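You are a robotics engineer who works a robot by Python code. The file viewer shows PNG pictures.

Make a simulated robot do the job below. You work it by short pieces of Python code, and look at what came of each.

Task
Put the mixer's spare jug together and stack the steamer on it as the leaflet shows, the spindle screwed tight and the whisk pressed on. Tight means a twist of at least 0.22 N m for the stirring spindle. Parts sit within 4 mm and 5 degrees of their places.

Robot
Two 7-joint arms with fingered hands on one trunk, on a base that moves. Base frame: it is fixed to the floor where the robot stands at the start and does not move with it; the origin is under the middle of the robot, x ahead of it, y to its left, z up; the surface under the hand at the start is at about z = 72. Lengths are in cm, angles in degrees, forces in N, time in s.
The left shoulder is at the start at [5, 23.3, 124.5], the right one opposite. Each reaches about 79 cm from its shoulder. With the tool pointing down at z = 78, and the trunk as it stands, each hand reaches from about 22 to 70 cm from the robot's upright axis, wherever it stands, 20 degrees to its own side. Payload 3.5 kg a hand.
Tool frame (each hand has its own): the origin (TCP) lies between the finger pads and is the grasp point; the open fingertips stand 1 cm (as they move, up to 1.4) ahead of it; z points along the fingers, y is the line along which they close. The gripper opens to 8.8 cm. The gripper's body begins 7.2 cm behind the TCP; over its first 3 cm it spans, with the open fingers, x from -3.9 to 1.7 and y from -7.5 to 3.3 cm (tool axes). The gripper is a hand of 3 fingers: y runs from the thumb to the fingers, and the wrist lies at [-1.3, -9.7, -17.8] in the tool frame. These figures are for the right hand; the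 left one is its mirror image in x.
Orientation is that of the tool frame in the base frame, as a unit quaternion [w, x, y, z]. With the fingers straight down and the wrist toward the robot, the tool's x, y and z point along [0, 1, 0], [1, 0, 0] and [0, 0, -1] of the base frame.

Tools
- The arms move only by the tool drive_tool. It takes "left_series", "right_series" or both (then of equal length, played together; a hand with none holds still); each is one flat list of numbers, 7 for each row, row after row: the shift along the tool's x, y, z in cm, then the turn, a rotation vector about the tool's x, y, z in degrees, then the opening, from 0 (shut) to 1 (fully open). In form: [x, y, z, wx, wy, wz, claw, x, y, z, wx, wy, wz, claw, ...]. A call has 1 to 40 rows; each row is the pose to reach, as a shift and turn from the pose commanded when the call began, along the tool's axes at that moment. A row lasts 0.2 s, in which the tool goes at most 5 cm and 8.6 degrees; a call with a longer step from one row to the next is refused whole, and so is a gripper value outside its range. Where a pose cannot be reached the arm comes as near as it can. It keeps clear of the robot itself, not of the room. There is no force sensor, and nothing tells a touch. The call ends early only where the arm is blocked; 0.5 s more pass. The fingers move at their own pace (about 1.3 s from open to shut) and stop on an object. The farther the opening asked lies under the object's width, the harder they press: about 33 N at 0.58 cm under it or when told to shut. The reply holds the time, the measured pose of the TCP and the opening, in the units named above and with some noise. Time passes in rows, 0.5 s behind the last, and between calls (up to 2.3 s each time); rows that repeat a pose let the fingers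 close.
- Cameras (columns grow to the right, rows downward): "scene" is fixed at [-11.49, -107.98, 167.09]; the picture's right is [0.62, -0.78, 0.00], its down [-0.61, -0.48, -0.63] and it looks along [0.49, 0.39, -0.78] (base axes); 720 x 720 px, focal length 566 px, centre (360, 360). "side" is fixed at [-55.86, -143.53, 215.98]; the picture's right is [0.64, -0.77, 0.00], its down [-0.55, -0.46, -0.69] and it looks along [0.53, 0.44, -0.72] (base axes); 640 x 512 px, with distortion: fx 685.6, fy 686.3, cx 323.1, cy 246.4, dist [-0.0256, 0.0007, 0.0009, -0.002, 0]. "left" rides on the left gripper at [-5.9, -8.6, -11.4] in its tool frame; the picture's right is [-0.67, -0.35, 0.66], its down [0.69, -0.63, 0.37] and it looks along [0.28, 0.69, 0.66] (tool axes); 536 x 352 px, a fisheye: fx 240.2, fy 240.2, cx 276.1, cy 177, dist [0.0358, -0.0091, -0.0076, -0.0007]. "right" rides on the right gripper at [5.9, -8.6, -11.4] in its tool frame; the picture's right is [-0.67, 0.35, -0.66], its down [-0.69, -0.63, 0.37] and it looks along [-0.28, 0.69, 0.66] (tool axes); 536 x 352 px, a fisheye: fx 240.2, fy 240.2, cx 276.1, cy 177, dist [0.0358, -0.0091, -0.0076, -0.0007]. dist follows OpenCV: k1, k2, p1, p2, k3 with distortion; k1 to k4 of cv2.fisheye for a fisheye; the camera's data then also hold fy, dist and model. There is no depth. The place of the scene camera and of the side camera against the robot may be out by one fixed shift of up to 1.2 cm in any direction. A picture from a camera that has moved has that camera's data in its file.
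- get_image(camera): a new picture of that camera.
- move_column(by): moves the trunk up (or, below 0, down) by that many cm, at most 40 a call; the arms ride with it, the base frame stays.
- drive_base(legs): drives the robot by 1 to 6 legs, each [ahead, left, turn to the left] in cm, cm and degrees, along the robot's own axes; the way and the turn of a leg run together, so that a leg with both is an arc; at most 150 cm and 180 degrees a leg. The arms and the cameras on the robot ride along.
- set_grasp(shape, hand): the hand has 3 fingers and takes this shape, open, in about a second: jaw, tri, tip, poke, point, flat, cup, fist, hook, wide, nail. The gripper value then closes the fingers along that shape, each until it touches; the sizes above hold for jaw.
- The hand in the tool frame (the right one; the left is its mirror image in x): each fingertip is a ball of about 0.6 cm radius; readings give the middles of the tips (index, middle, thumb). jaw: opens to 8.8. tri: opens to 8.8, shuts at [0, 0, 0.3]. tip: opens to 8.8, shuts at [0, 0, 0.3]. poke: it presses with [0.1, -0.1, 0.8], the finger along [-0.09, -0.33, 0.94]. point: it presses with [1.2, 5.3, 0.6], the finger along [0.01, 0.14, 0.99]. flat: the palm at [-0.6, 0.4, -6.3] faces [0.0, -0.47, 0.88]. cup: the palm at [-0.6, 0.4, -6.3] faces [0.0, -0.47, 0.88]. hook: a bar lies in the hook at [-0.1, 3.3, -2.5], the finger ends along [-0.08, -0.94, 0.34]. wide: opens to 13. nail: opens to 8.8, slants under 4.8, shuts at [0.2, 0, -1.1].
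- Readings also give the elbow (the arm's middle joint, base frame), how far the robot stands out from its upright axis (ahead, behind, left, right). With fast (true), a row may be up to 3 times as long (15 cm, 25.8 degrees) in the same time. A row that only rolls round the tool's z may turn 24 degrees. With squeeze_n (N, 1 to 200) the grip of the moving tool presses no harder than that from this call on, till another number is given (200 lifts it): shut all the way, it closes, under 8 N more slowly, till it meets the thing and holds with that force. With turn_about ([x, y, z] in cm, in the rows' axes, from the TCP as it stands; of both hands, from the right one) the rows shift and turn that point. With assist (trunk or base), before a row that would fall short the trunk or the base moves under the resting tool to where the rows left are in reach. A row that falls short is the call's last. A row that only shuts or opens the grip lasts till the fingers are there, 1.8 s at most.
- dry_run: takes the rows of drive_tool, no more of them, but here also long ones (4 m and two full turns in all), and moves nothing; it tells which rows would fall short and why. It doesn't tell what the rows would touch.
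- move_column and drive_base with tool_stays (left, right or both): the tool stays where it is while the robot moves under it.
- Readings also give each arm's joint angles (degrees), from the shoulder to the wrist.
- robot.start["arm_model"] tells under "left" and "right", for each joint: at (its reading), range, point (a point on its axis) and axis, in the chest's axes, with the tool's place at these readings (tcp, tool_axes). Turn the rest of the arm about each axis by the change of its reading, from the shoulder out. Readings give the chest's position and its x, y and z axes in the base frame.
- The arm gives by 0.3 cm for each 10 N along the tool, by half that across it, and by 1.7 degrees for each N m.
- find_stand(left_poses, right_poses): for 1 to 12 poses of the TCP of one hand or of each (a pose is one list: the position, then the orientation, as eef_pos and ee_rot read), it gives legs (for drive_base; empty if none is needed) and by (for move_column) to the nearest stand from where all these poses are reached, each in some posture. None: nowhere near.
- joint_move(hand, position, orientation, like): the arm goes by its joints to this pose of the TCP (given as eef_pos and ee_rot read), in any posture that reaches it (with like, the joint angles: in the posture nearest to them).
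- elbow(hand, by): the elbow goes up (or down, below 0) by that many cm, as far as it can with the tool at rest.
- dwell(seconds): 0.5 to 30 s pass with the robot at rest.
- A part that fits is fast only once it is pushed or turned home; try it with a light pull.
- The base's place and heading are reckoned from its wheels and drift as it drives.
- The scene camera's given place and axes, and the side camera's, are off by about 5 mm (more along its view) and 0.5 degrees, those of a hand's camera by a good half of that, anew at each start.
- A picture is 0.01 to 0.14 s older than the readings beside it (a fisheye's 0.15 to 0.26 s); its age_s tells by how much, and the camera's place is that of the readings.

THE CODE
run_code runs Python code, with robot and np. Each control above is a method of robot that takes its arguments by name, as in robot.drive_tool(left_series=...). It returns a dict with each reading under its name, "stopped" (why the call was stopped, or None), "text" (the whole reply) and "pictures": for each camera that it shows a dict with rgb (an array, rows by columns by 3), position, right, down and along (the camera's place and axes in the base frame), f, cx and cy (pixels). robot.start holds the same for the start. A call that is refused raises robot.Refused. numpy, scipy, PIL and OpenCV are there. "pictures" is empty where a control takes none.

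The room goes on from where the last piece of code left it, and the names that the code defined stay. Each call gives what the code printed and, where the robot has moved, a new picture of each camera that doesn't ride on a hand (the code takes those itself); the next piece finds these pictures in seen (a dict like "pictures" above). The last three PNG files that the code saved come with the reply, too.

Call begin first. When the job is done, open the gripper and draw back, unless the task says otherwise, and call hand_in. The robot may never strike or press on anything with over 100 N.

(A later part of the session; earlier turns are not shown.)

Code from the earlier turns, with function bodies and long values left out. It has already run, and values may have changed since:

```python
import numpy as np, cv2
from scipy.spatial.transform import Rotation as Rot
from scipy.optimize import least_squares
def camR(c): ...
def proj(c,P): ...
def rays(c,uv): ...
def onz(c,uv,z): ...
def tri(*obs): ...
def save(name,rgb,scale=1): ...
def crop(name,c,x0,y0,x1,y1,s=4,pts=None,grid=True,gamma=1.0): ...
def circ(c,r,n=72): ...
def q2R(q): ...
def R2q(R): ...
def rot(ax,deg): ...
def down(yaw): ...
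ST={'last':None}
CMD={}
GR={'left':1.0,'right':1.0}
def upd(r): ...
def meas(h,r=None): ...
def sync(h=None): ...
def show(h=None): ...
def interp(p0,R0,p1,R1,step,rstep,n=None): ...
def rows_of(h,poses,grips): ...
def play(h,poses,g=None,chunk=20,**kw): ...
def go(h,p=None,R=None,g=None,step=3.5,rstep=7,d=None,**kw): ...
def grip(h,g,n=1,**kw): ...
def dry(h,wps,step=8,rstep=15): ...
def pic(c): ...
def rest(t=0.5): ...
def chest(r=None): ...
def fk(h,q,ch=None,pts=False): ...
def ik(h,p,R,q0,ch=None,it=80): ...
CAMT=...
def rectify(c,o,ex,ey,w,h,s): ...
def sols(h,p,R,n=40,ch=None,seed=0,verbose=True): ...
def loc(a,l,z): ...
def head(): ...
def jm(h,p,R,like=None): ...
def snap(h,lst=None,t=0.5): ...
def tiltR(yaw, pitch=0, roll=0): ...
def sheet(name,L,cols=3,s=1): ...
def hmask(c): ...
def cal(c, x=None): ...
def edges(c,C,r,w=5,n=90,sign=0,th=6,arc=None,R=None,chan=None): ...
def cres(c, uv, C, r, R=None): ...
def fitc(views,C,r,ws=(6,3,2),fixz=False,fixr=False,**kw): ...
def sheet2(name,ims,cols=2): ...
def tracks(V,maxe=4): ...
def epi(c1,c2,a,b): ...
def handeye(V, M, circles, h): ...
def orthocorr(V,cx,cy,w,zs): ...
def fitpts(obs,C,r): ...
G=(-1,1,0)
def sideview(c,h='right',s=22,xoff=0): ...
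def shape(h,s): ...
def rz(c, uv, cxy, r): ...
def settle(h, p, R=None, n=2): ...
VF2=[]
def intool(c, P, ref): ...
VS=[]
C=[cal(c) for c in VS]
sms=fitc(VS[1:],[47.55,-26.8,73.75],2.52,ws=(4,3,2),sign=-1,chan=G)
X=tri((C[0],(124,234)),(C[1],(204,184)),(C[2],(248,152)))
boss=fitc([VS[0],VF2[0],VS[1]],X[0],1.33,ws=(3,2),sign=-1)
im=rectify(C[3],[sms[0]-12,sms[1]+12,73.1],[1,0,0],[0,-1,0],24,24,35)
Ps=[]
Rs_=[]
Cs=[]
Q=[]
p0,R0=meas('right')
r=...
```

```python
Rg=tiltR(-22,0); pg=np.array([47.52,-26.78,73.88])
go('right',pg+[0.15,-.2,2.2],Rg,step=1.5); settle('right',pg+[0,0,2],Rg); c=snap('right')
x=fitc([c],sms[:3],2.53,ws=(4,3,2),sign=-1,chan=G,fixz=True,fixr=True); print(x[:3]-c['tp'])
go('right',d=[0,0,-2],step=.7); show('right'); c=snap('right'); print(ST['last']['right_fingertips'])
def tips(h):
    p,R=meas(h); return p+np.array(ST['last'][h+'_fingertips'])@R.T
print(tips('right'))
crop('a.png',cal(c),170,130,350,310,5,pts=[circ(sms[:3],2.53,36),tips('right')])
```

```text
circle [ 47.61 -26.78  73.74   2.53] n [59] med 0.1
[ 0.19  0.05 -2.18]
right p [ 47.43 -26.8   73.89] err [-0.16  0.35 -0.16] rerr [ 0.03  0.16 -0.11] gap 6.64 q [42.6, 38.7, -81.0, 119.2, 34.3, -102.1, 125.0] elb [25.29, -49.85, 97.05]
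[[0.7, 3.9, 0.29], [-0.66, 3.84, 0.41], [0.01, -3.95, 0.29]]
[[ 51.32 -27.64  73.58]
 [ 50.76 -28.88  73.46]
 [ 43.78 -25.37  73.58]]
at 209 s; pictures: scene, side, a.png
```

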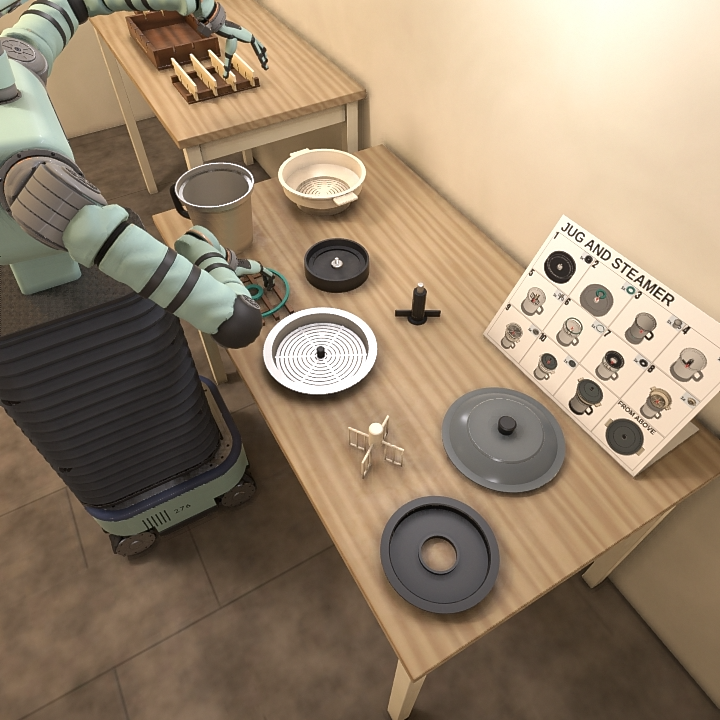

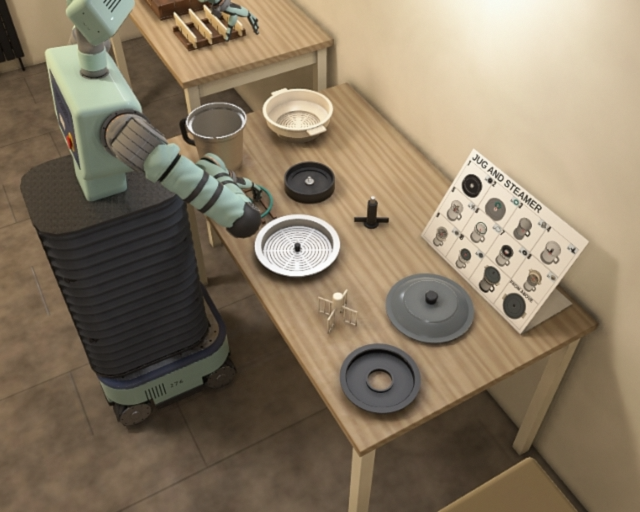

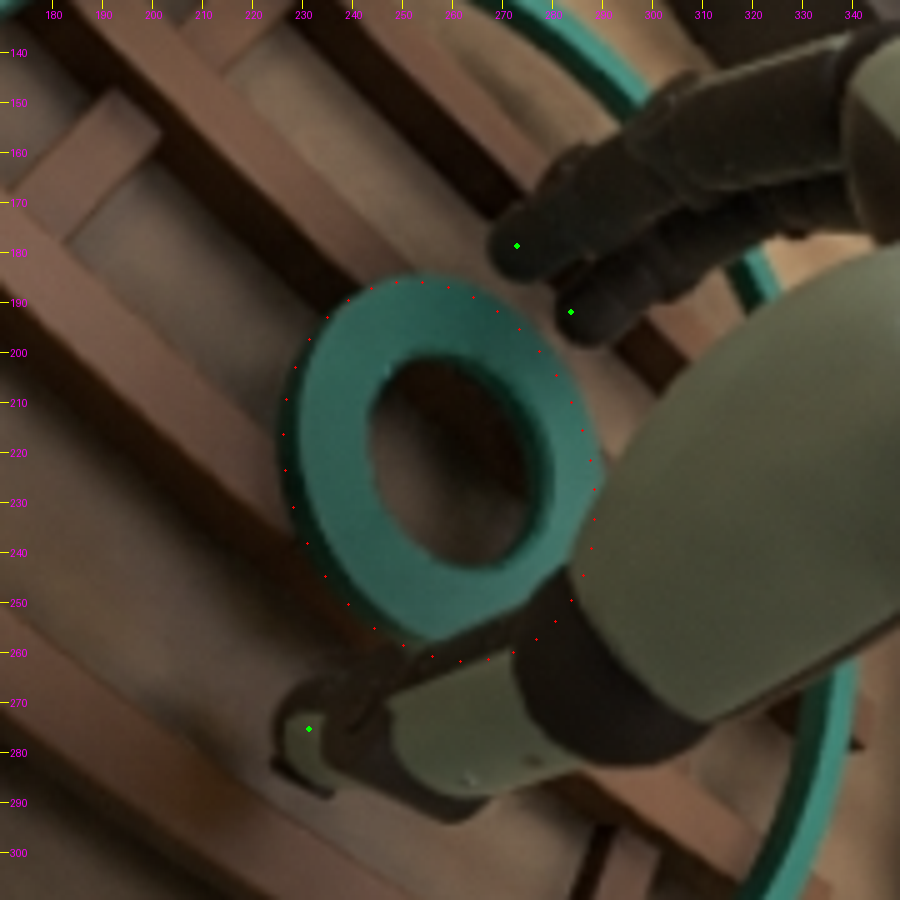

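```python
go('right',d=[.08,0,.12])
r=grip('right',0,squeeze_n=6); rest(); print(ST['last']['right_finger_gap'],ST['last']['right_fingertips']); c1=snap('right')
go('right',d=[0,0,2.4],step=.8); c2=snap('right'); print(ST['last']['right_finger_gap'],ST['last']['right_fingertips']); show('right')
sheet2('a.png',[crop(None,cal(k),170,140,330,300,4.5,gamma=.7) for k in (c1,c2)])
```

```text
4.32 [[0.68, 2.7, 0.28], [-0.79, 2.56, 0.38], [0.05, -3.07, 0.23]]
4.25 [[0.68, 2.7, 0.28], [-0.79, 2.56, 0.38], [-0.09, -2.95, 0.19]]
right p [ 47.51 -26.93  76.51] err [-0.16  0.22 -0.06] rerr [ 0.03  0.16 -0.11] gap 4.25 q [42.9, 39.5, -77.9, 123.2, 38.7, -106.9, 124.9] elb [25.27, -50.18, 97.39]
at 213 s; pictures: scene, side, a.png
```

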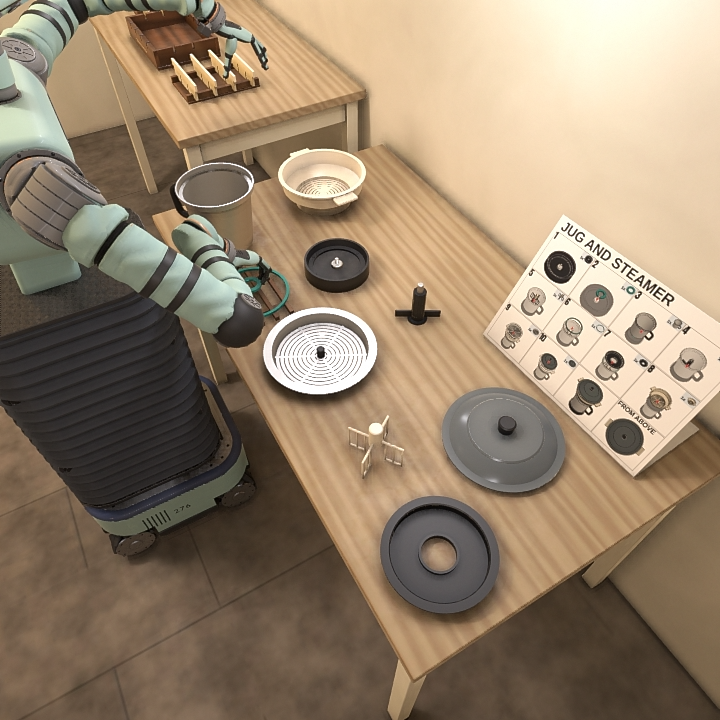

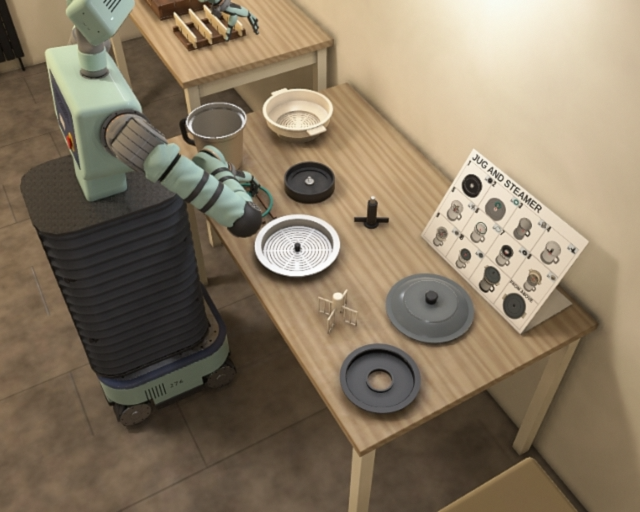

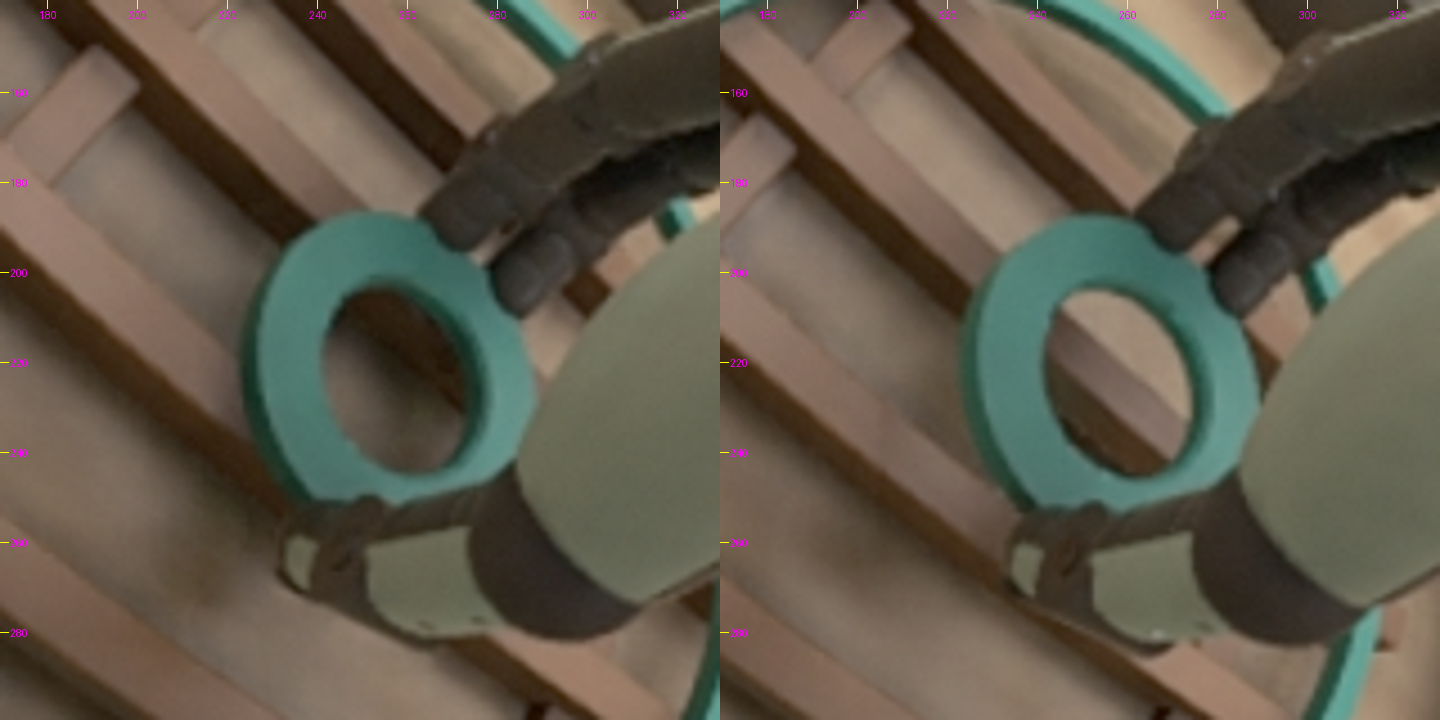

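```python
FC=np.array([66.74,-36.6,0])
go('right',d=[0,0,4],step=1.5)
go('right',FC+[0.1,-.2,80],Rg,step=2.5)
go('right',FC+[0.2,-.2,77.2],Rg,step=1); show('right')
# left camera as a second eye
Rl=tiltR(-75,10,0); camp=FC+np.array([-4,22,99]); Pl=camp-Rl@CAMT['left'][0]; print(Pl)
dry('left',[(Pl+[0,0,10],Rl),(Pl,Rl)])
c=snap('right'); crop('a.png',cal(c),170,140,330,300,5,gamma=.7)
```

```text
right p [ 66.75 -36.55  76.99] err [-0.19  0.25 -0.21] rerr [-0.25 -0.03 -0.17] gap 4.2 q [60.3, 34.3, -71.0, 82.5, 46.9, -72.1, 93.3] elb [33.62, -48.54, 102.64]
[ 71.14 -23.17  89.27]
6 rows: every row is in reach
left fingertips at the last pose, as now bent (base frame): [[71.9, -28.2, 89.9], [73.2, -27.9, 89.8], [69.8, -18.6, 88.3]]
at 218 s; pictures: scene, side, a.png
```

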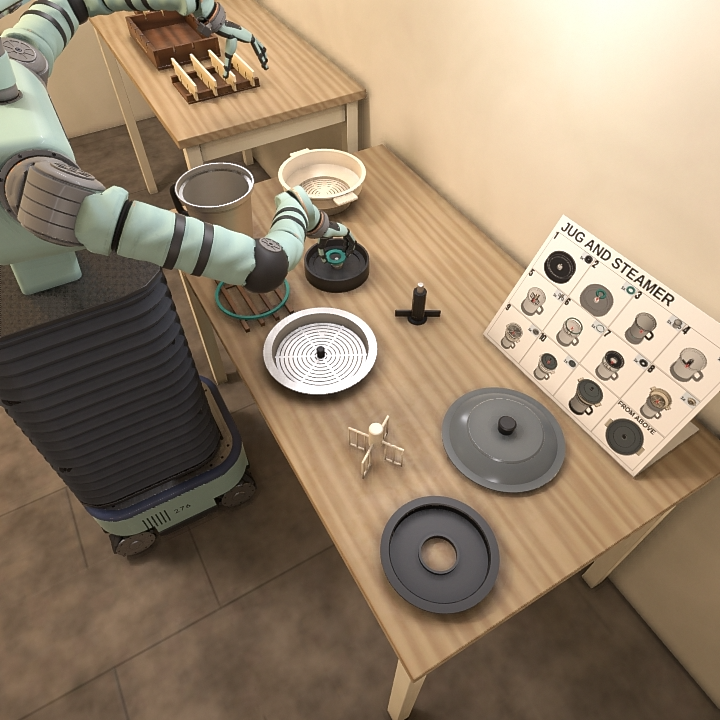

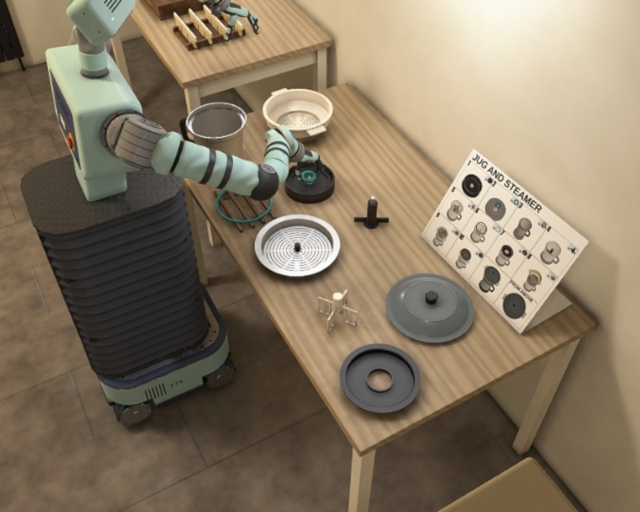

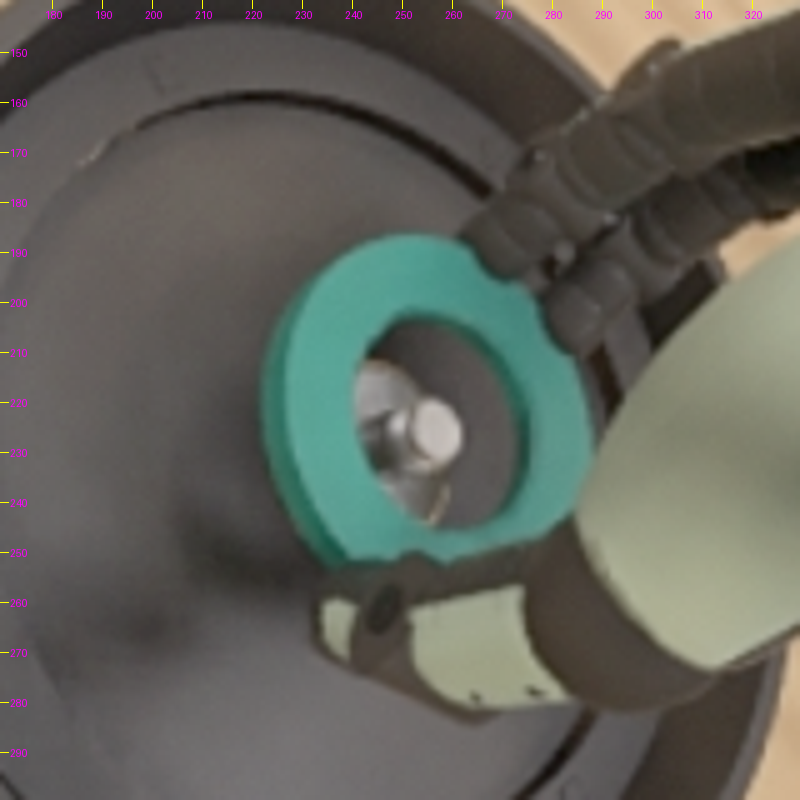

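```python
def fitring(views,C0,rings,n0=(0,0),ws=(4,2),prior=None):
    # rings: list of (r,dz,kw) ; fits centre and tilt
    x=np.r_[C0,n0].astype(float); V=[cal(c) for c in views]
    TR=lambda x:Rot.from_rotvec(np.radians([x[3],x[4],0])).as_matrix()
    for w in ws:
        E=[[edges(c,x[:3]+TR(x)[:,2]*dz,r,w,R=TR(x),**kw) for r,dz,kw in rings] for c in V]
        def f(x):
            o=[cres(c,e,x[:3]+TR(x)[:,2]*dz,r,TR(x)) for c,EE in zip(V,E) for e,(r,dz,kw) in zip(EE,rings) if len(e)]
            if prior is not None: o.append(np.repeat((x-np.r_[C0,n0])/np.array(prior),16)*.125)
            return np.concatenate(o)
        s=least_squares(f,x,loss='cauchy',f_scale=.5); x=s.x
    print('ring',x.round(2),'n',[[len(e) for e in EE] for EE in E],'med',np.median(np.abs(s.fun)).round(2)); return x
Gb=(0,.5,.5)
p,R=meas('right')
go('right',d=[0,0,-1.6],step=.6); c=snap('right'); show('right')
crop('a.png',cal(c),210,170,310,270,9,gamma=.7,pts=[circ([FC[0],FC[1],74.75],1.3,24),[FC[0],FC[1],76.1]])
```

```text
right p [ 66.84 -36.44  75.41] err [-0.1   0.36 -0.19] rerr [-0.25 -0.03 -0.17] gap 4.29 q [59.4, 32.8, -71.5, 79.9, 44.8, -69.9, 92.8] elb [33.71, -47.93, 102.37]
at 220 s; pictures: scene, side, a.png
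```

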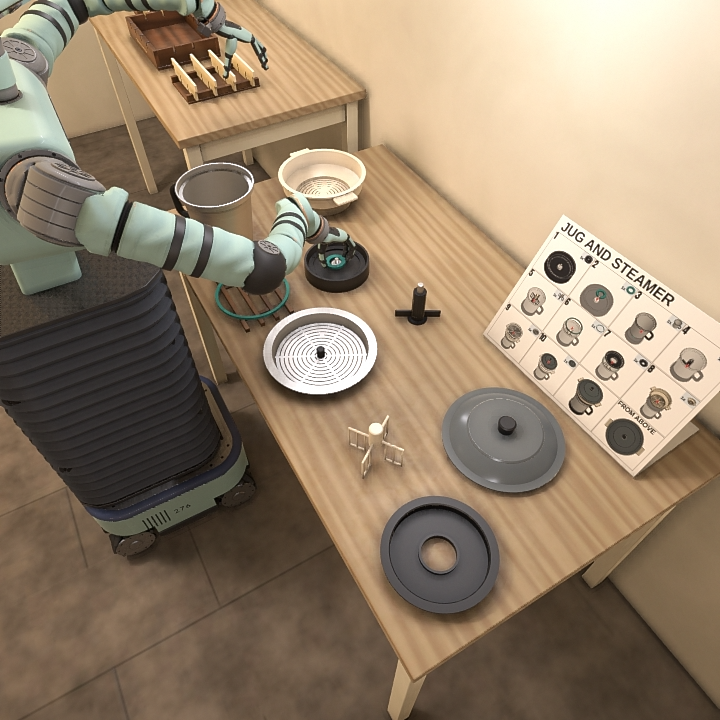

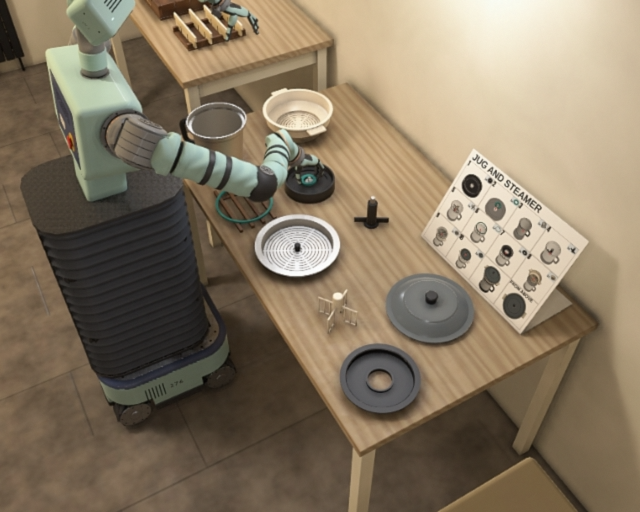

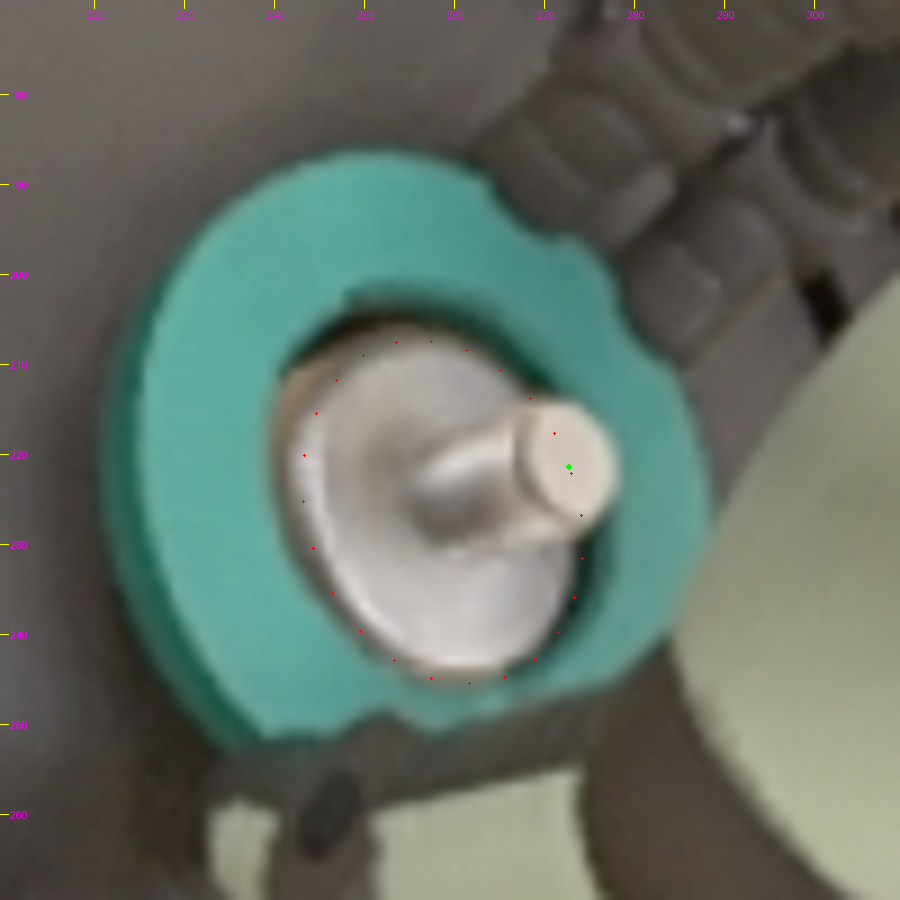

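```python
cc=cal(c)
def fitpts5(c,sets,x0,prior):
    TR=lambda x:Rot.from_rotvec(np.radians([x[3],x[4],0])).as_matrix()
    f=lambda x:np.concatenate([cres(c,np.array(uv,float),x[:3]+TR(x)[:,2]*dz,r,TR(x)) for r,dz,uv in sets]+[(x-x0)/np.array(prior)*.4])
    s=least_squares(f,np.array(x0,float)); print(s.x,np.abs(s.fun).max()); return s.x
xs=fitpts5(cc,[(2.53,0,[(225,220),(228,202),(238,190.3),(251,186.2),(262,189),(229,238),(237,249.5),(286,213),(288.3,225)]),(1.48,0,[(239.6,218),(241,229),(246,239),(256,246),(264,246),(277.7,231),(254,201.2),(262,203)])],[66.8,-36.5,75.3,0,0],[1,1,.3,10,10])
xb=fitpts5(cc,[(1.31,0,[(241.8,221),(255,205.7),(260,244),(273,230),(247,237),(246,210)])],[66.8,-36.5,74.7,0,0],[1,1,.01,.01,.01])
print('stud',onz(cc,(272.4,221),76.1))
```

```text
[ 66.69 -36.24  75.25  -1.88  -0.18] 0.8182460441855738
[ 66.83 -36.52  74.7    0.    -0.  ] 0.24656327368380726
stud [ 66.76 -36.57  76.1 ]
at 220 s; pictures: none, as the robot has not moved
```

```python
go('right',d=[.08,-.22,0]); ims=[]
for dz in (-.2,-.25,-.2):
    go('right',d=[0,0,dz]); c=snap('right'); show('right'); print(ST['last']['right_fingertips']); ims.append(crop(None,cal(c),210,170,310,270,6,gamma=.7))
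sheet2('a.png',ims,3)
```

```text
right p [ 66.92 -36.8   75.22] err [-0.1   0.22 -0.18] rerr [-0.16  0.03 -0.17] gap 4.29 q [59.2, 32.9, -71.5, 79.2, 44.6, -69.1, 92.2] elb [33.8, -48.01, 102.29]
[[0.77, 2.71, 0.33], [-0.85, 2.63, 0.39], [0.07, -2.98, 0.33]]
right p [ 66.88 -36.8   74.88] err [-0.14  0.22 -0.27] rerr [-0.16  0.03 -0.17] gap 4.29 q [59.1, 32.7, -71.6, 78.8, 44.3, -68.7, 92.1] elb [33.89, -47.8, 102.12]
[[0.77, 2.71, 0.33], [-0.85, 2.63, 0.39], [0.07, -2.98, 0.33]]
right p [ 66.82 -36.76  74.85] err [-0.2   0.26 -0.1 ] rerr [-0.25 -0.03 -0.17] gap 4.3 q [59.0, 32.5, -71.6, 78.5, 44.1, -68.5, 92.1] elb [33.31, -47.87, 102.06]
[[0.77, 2.71, 0.33], [-0.76, 2.6, 0.28], [0.07, -2.98, 0.33]]
at 223 s; pictures: scene, side, a.png
```

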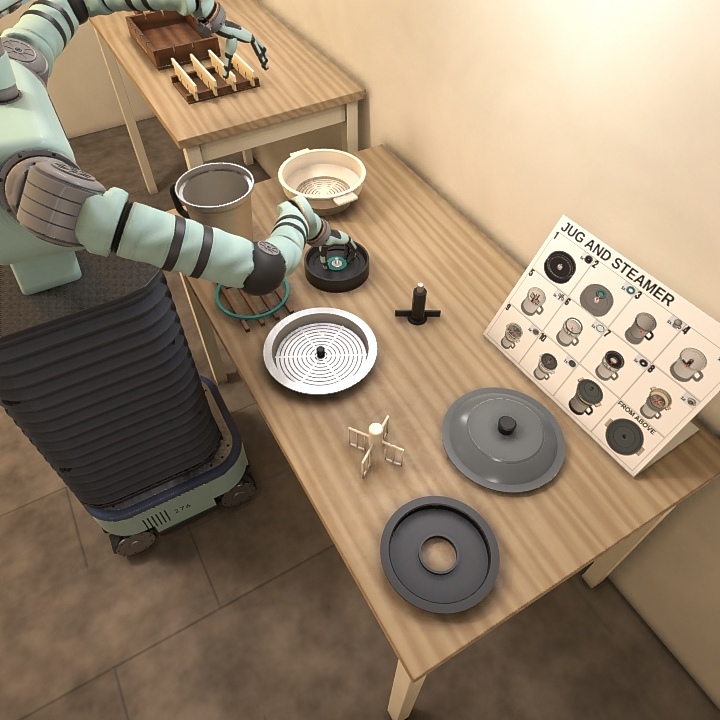

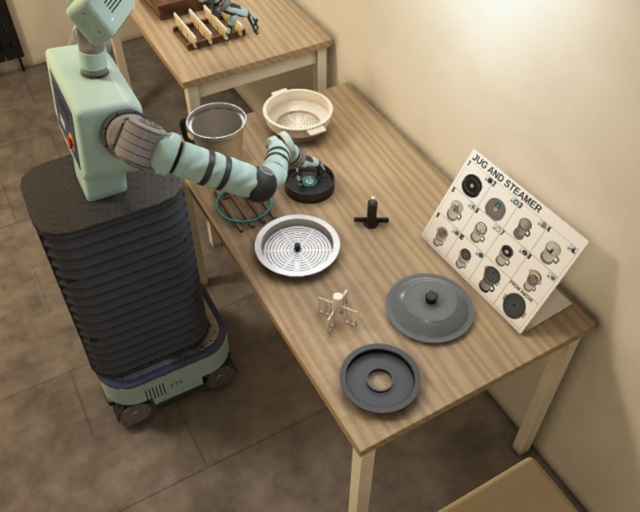

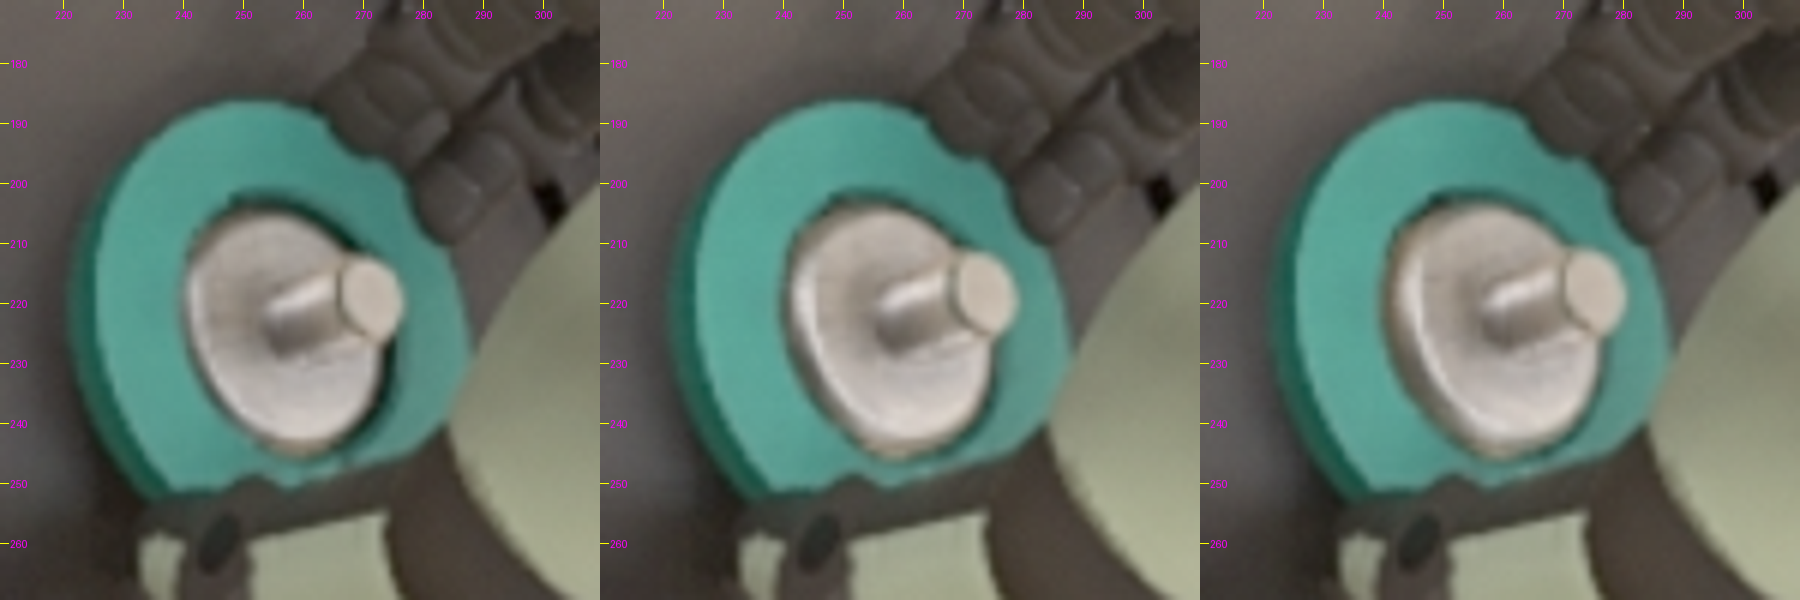

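```python
go('right',d=[0,0,-.15]); show('right'); ims=[]
grip('right',.68); go('right',d=[0,0,1.6],step=.8); c=snap('right'); ims.append(crop(None,cal(c),200,175,300,275,6,gamma=.7))
grip('right',.33,squeeze_n=20); print(ST['last']['right_fingertips']); show('right')
for dz in (-.6,-.3,-.25,-.2):
    go('right',d=[0,0,dz]); c=snap('right'); show('right'); print(ST['last']['right_fingertips']); ims.append(crop(None,cal(c),200,175,300,275,6,gamma=.7))
sheet2('a.png',ims,3)
```

```text
right p [ 66.85 -36.78  74.84] err [-0.17  0.24  0.04] rerr [-0.25 -0.03 -0.17] gap 4.3 q [59.0, 32.5, -71.6, 78.3, 44.1, -68.3, 92.0] elb [33.31, -47.87, 102.06]
[[0.7, 1.78, 0.37], [-0.78, 1.85, 0.25], [-0.03, -1.67, 0.24]]
right p [ 66.8  -36.75  76.34] err [-0.22  0.27 -0.06] rerr [-0.22  0.13 -0.17] gap 2.66 q [59.6, 33.7, -70.7, 81.0, 45.9, -70.8, 92.3] elb [33.52, -48.29, 102.51]
right p [ 66.84 -36.72  75.69] err [-0.18  0.3  -0.11] rerr [-0.22  0.13 -0.17] gap 2.94 q [59.2, 33.2, -70.9, 80.1, 45.1, -70.0, 92.1] elb [33.51, -48.1, 102.14]
[[0.67, 2.09, 0.32], [-0.85, 2.0, 0.36], [-0.04, -2.07, 0.17]]
right p [ 66.93 -36.79  75.26] err [-0.09  0.23 -0.24] rerr [-0.22  0.13 -0.17] gap 2.94 q [59.0, 33.0, -70.9, 79.5, 44.8, -69.4, 91.9] elb [33.73, -48.18, 101.99]
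[[0.67, 2.09, 0.32], [-0.85, 2.0, 0.36], [-0.04, -2.07, 0.17]]
right p [ 66.92 -36.78  75.24] err [-0.1   0.24 -0.01] rerr [-0.22  0.13 -0.17] gap 2.96 q [59.0, 32.9, -70.9, 79.2, 44.7, -69.3, 91.8] elb [33.71, -48.19, 102.19]
[[0.84, 2.03, 0.29], [-0.85, 2.0, 0.36], [-0.04, -2.07, 0.17]]
right p [ 66.83 -36.78  75.33] err [-0.19  0.24  0.28] rerr [-0.22  0.13 -0.17] gap 3.04 q [59.1, 32.7, -70.9, 79.0, 44.9, -69.1, 91.4] elb [33.63, -47.78, 102.19]
[[0.71, 2.08, 0.29], [-0.85, 2.0, 0.36], [-0.18, -2.09, 0.12]]
at 232 s; pictures: scene, side, a.png
```

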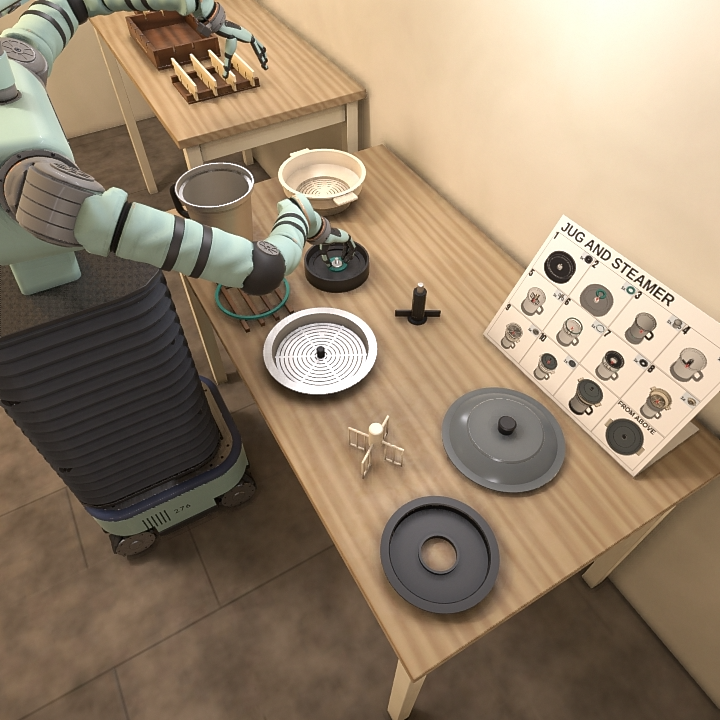

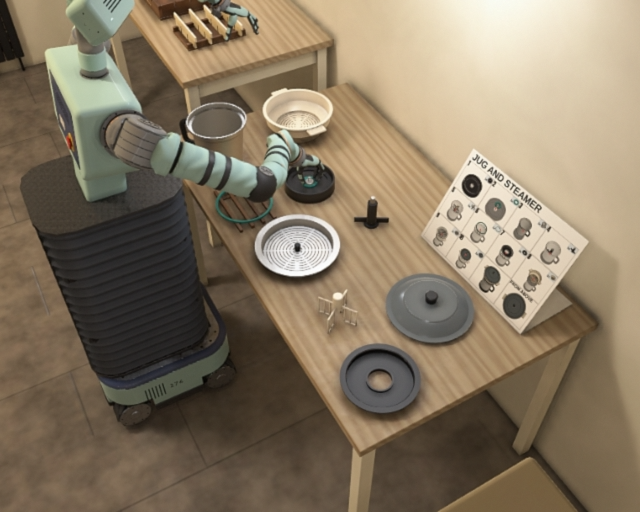

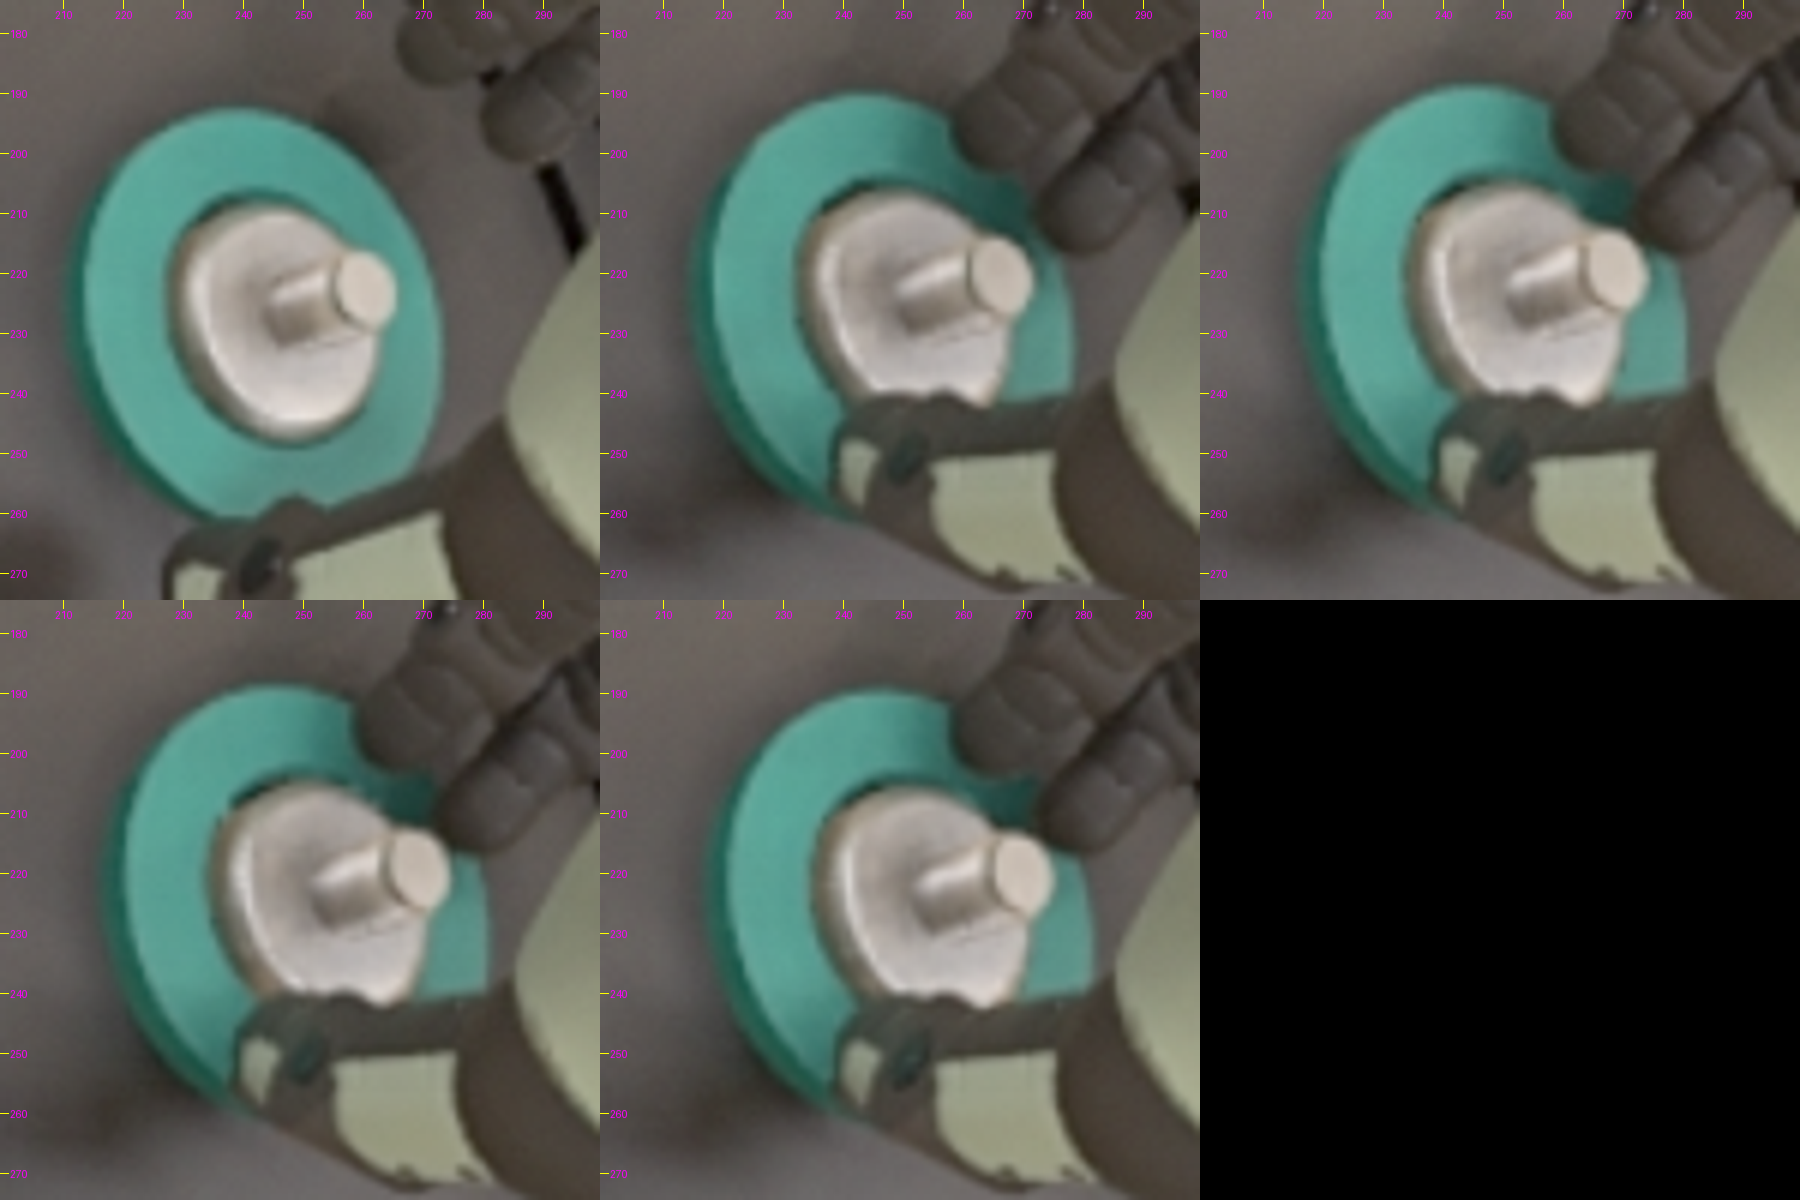

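```python
go('right',d=[0,0,3],step=1); grip('right',.7,squeeze_n=200); VF3=[]
go('right',[68,-44,86],tiltR(-23,0)); c=snap('right',VF3); crop('a.png',cal(c),30,140,220,335,4,gamma=.7)
x=fitc([c],[66.74,-36.6,74.4],2.53,ws=(4,3,2),sign=-1,chan=G,fixz=True)
go('right',[66,-42,100],tiltR(0,0))
r=upd(robot.move_column(by=7,tool_stays='both')); print(r['chest position']); show()
JC=np.array([58.45,-6.22,88.6])
def rimposes(Cn,a,r=9.1):
    e=np.array([np.cos(np.radians(a)),np.sin(np.radians(a)),0])
    return (Cn+r*e,down(a-180)),(Cn-r*e,down(a))
for Cn,a in ((JC,109),(JC,90),(JC,75),(np.array([66.74,-36.6,91.1]),75),(np.array([66.74,-36.6,91.1]),55)):
    L_,R_=rimposes(Cn,a); print(Cn,a)
    for h,(p,R) in (('left',L_),('right',R_)):
        o=sols(h,p,R,n=25,verbose=False)
        for m,q,el in o[:3]: print('  ',h,round(m),q.round(0),el.round(0))
```

```text
circle [ 66.79 -36.59  74.4    2.5 ] n [90] med 0.04
[17.19, -4.99, 124.02]
left p [ 79.42   0.85 105.75] err [-0.1  -0.17 -0.25] rerr [-0.22  0.13  0.12] gap 8.76 q [63.0, 74.1, -56.6, 104.9, 82.1, -74.9, 71.7] elb [56.55, 30.92, 123.97]
right p [ 65.94 -41.75  99.72] err [-0.06  0.25 -0.28] rerr [-0.08  0.24 -0.08] gap 6.11 q [67.6, 51.0, -63.4, 89.9, 77.4, -65.6, 52.6] elb [29.57, -53.85, 119.21]
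[58.45 -6.22 88.6 ] 109
   left 13 [  -7.   14.    3.  131.   76. -110.   -0.] [30. 24. 95.]
   left 13 [ -7.  34.  -8. 131.  74. -91.   6.] [34. 32. 98.]
   left 13 [  -5.   -6.   14.  131.   76. -129.   -7.] [28. 14. 94.]
   right 31 [ 71.   8. -70.  49. 132. -88. -62.] [ 40. -35. 113.]
   right 31 [ 71.   8. -69.  49. 132. -88. -62.] [ 40. -35. 113.]
   right 28 [ 65.   5. -54.  49. 120. -98. -57.] [ 39. -34. 111.]
[58.45 -6.22 88.6 ] 90
   left 25 [   2.   16.    7.  119.   95. -123.  -11.] [36. 23. 95.]
   left 24 [  7.  57. -22. 120.  92. -72. -13.] [ 44.  37. 107.]
   left 23 [ 19.  71. -42. 121.  91. -51. -14.] [ 48.  38. 114.]
   right 42 [ 60.  19. -63.  75. 111. -77. -37.] [ 36. -41. 109.]
   right 39 [ 56.  16. -56.  75. 107. -83. -35.] [ 35. -40. 108.]
   right 35 [ 50.  12. -47.  74. 102. -93. -33.] [ 34. -38. 105.]
[58.45 -6.22 88.6 ] 75
   left 34 [ 18.  59. -29. 110. 107. -75. -31.] [ 48.  35. 108.]
   left 33 [ 31.  71. -50. 111. 111. -57. -38.] [ 51.  36. 115.]
   left 33 [ 49.  77. -76. 111. 117. -41. -46.] [ 54.  35. 120.]
   right 49 [ 57.  26. -67.  90.  96. -65. -16.] [ 34. -44. 109.]
   right 24 [  32.    1.  -28.   88.   81. -108.  -17.] [ 28. -32.  99.]
   right 21 [  31.   -2.  -26.   88.   80. -111.  -17.] [ 28. -31.  98.]
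[ 66.74 -36.6   91.1 ] 75
   left 42 [ 69.  19. -61.  50. 113. -66. -33.] [ 58.   5. 114.]
   left 41 [ 67.  18. -57.  50. 110. -68. -33.] [ 58.   5. 113.]
   left 40 [ 65.  17. -51.  50. 105. -72. -31.] [ 57.   5. 112.]
   right 24 [  75.    5.   87.   26.    7. -118.  -78.] [ 40. -39. 116.]
   right 24 [  73.    6.   77.   26.   18. -120.  -74.] [ 40. -39. 115.]
   right 24 [ 80.   6. 108.  26.  90. 113.  22.] [ 41. -39. 117.]
[ 66.74 -36.6   91.1 ] 55
   right 52 [ 50.  39. -37.  66. 112. -83. -36.] [ 28. -51. 110.]
   right 43 [ 56.  45. -52.  66. 121. -73. -41.] [ 29. -52. 113.]
   right 42 [  43.   19.   -1.   65.   91. -111.  -31.] [ 30. -43. 104.]
at 239 s; pictures: scene, side, a.png
```

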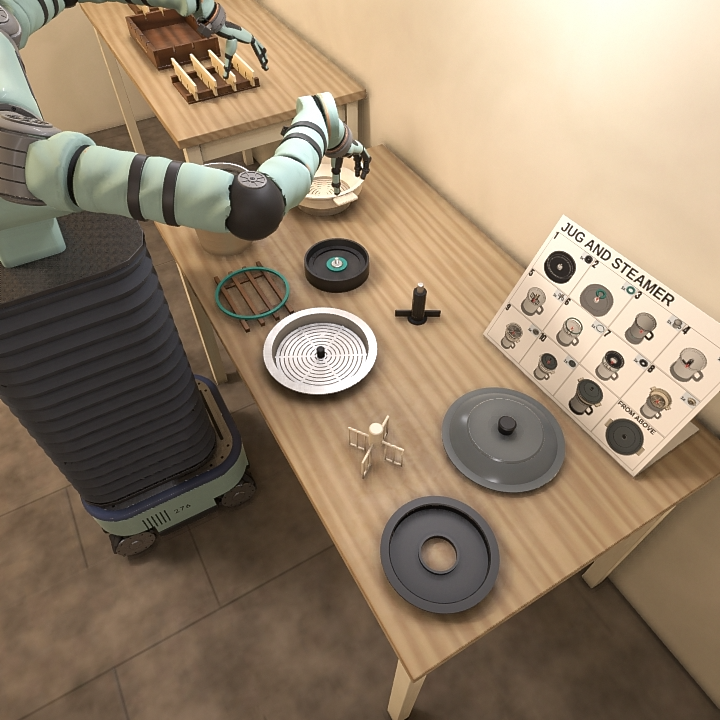

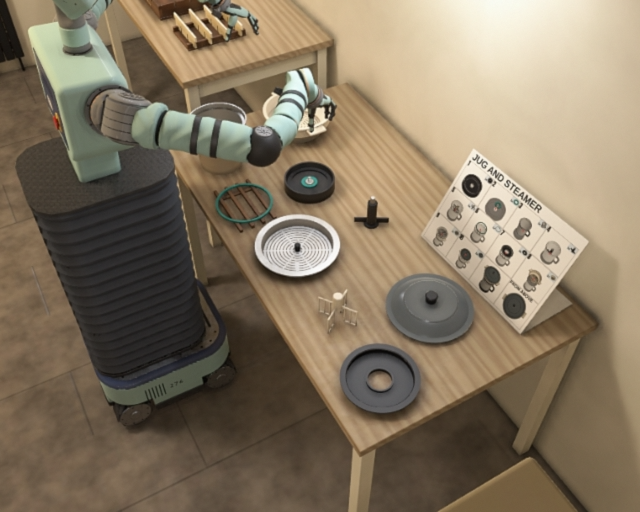

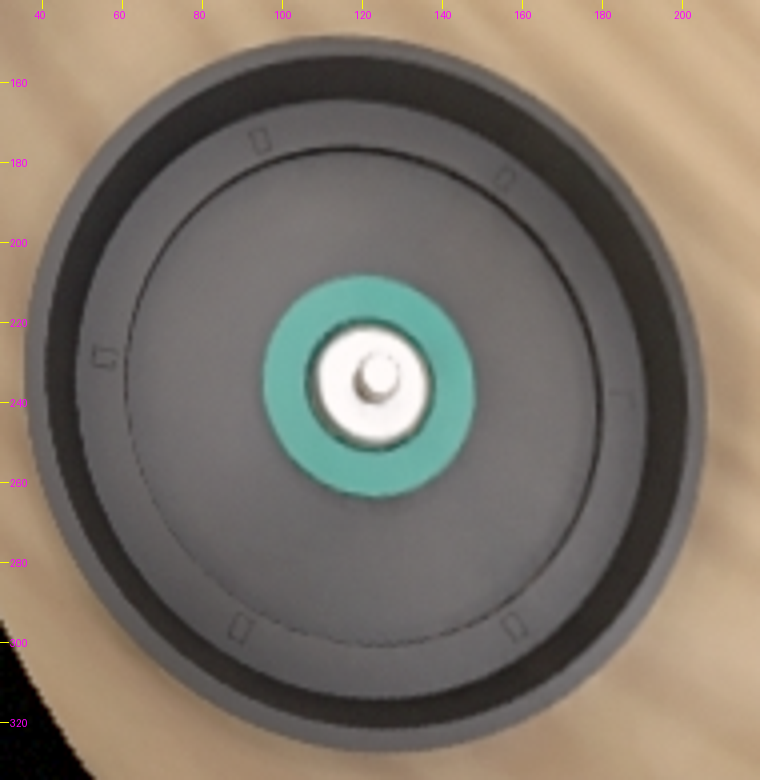

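```python
lib6='''
def play2(PL,PR,gl=None,gr=None,chunk=20,**kw):
    n=len(PL); gl=GR['left'] if gl is None else gl; gr=GR['right'] if gr is None else gr
    for i in range(0,n,chunk):
        a,b=PL[i:i+chunk],PR[i:i+chunk]
        r=upd(robot.drive_tool(left_series=rows_of('left',a,[gl]*len(a)),right_series=rows_of('right',b,[gr]*len(b)),**kw))
        CMD['left'],CMD['right']=a[-1],b[-1]; GR['left'],GR['right']=gl,gr
        if r.get('stopped') or 'short' in r['text']:
            print(r['text']); sync(); raise RuntimeError('stopped')
    return r
def rigid(start,d=(0,0,0),rv=(0,0,0),pivot=None,step=1.5,rstep=4,smooth=True):
    (pl,Rl),(pr,Rr)=start; c=(pl+pr)/2 if pivot is None else np.array(pivot,float); d=np.array(d,float); rv=np.radians(np.array(rv,float))
    n=max(1,int(np.ceil(np.linalg.norm(d)/step-1e-6)),int(np.ceil(np.degrees(np.linalg.norm(rv))/rstep-1e-6))); A=[];B=[]
    for i in range(1,n+1):
        s=i/n
        if smooth and n>4: s=s*s*(3-2*s)
        Q=Rot.from_rotvec(rv*s).as_matrix(); A.append((c+d*s+Q@(pl-c),Q@Rl)); B.append((c+d*s+Q@(pr-c),Q@Rr))
    return A,B
def go2(d=(0,0,0),rv=(0,0,0),pivot=None,step=1.5,rstep=4,**kw):
    A,B=rigid((CMD['left'],CMD['right']),d,rv,pivot,step,rstep); return play2(A,B,**kw)
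def grip2(gl,gr=None,**kw): return play2([CMD['left']],[CMD['right']],gl,gl if gr is None else gr,**kw)
def dry2(moves):
    st=(CMD['left'],CMD['right']); A=[];B=[]
    for d,rv in moves:
        a,b=rigid(st,d,rv,None,5,10,False); A+=a;B+=b; st=(A[-1],B[-1])
    r=robot.dry_run(left_series=rows_of('left',A,[GR['left']]*len(A)),right_series=rows_of('right',B,[GR['right']]*len(B))); print(len(A),r['text'])
def settle(h,p,R=None,n=2):
    for i in range(n):
        rest(); mp,mR=meas(h); e=np.array(p)-mp; cp,cR=CMD[h]
        if R is not None: cR=R@mR.T@cR
        if np.linalg.norm(e)<0.08 and (R is None or np.degrees(Rot.from_matrix(R@mR.T).magnitude())<.3): break
        go(h,cp+e,cR)
def tips(h):
    p,R=meas(h); return p+np.array(ST['last'][h+'_fingertips'])@R.T
'''
open('lib6.py','w').write(lib6); exec(lib6)
shape('left','tri'); grip2(.3)
(pl,Rl),(pr,Rr)=rimposes(JC,95)
dry('left',[(pl+[0,0,7],Rl)]); dry('right',[(pr+[0,0,7],Rr)])
```

```text
5 rows: every row is in reach
left fingertips at the last pose, as now bent (base frame): [[57.1, 0.7, 95.3], [58.6, 0.9, 95.3], [57.4, 4.4, 95.4]]
7 rows: every row is in reach
right fingertips at the last pose, as now bent (base frame): [[58.3, -13.2, 94.9], [59.7, -13.1, 95.0], [59.4, -17.0, 95.1]]
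at 242 s; pictures: scene, side
```

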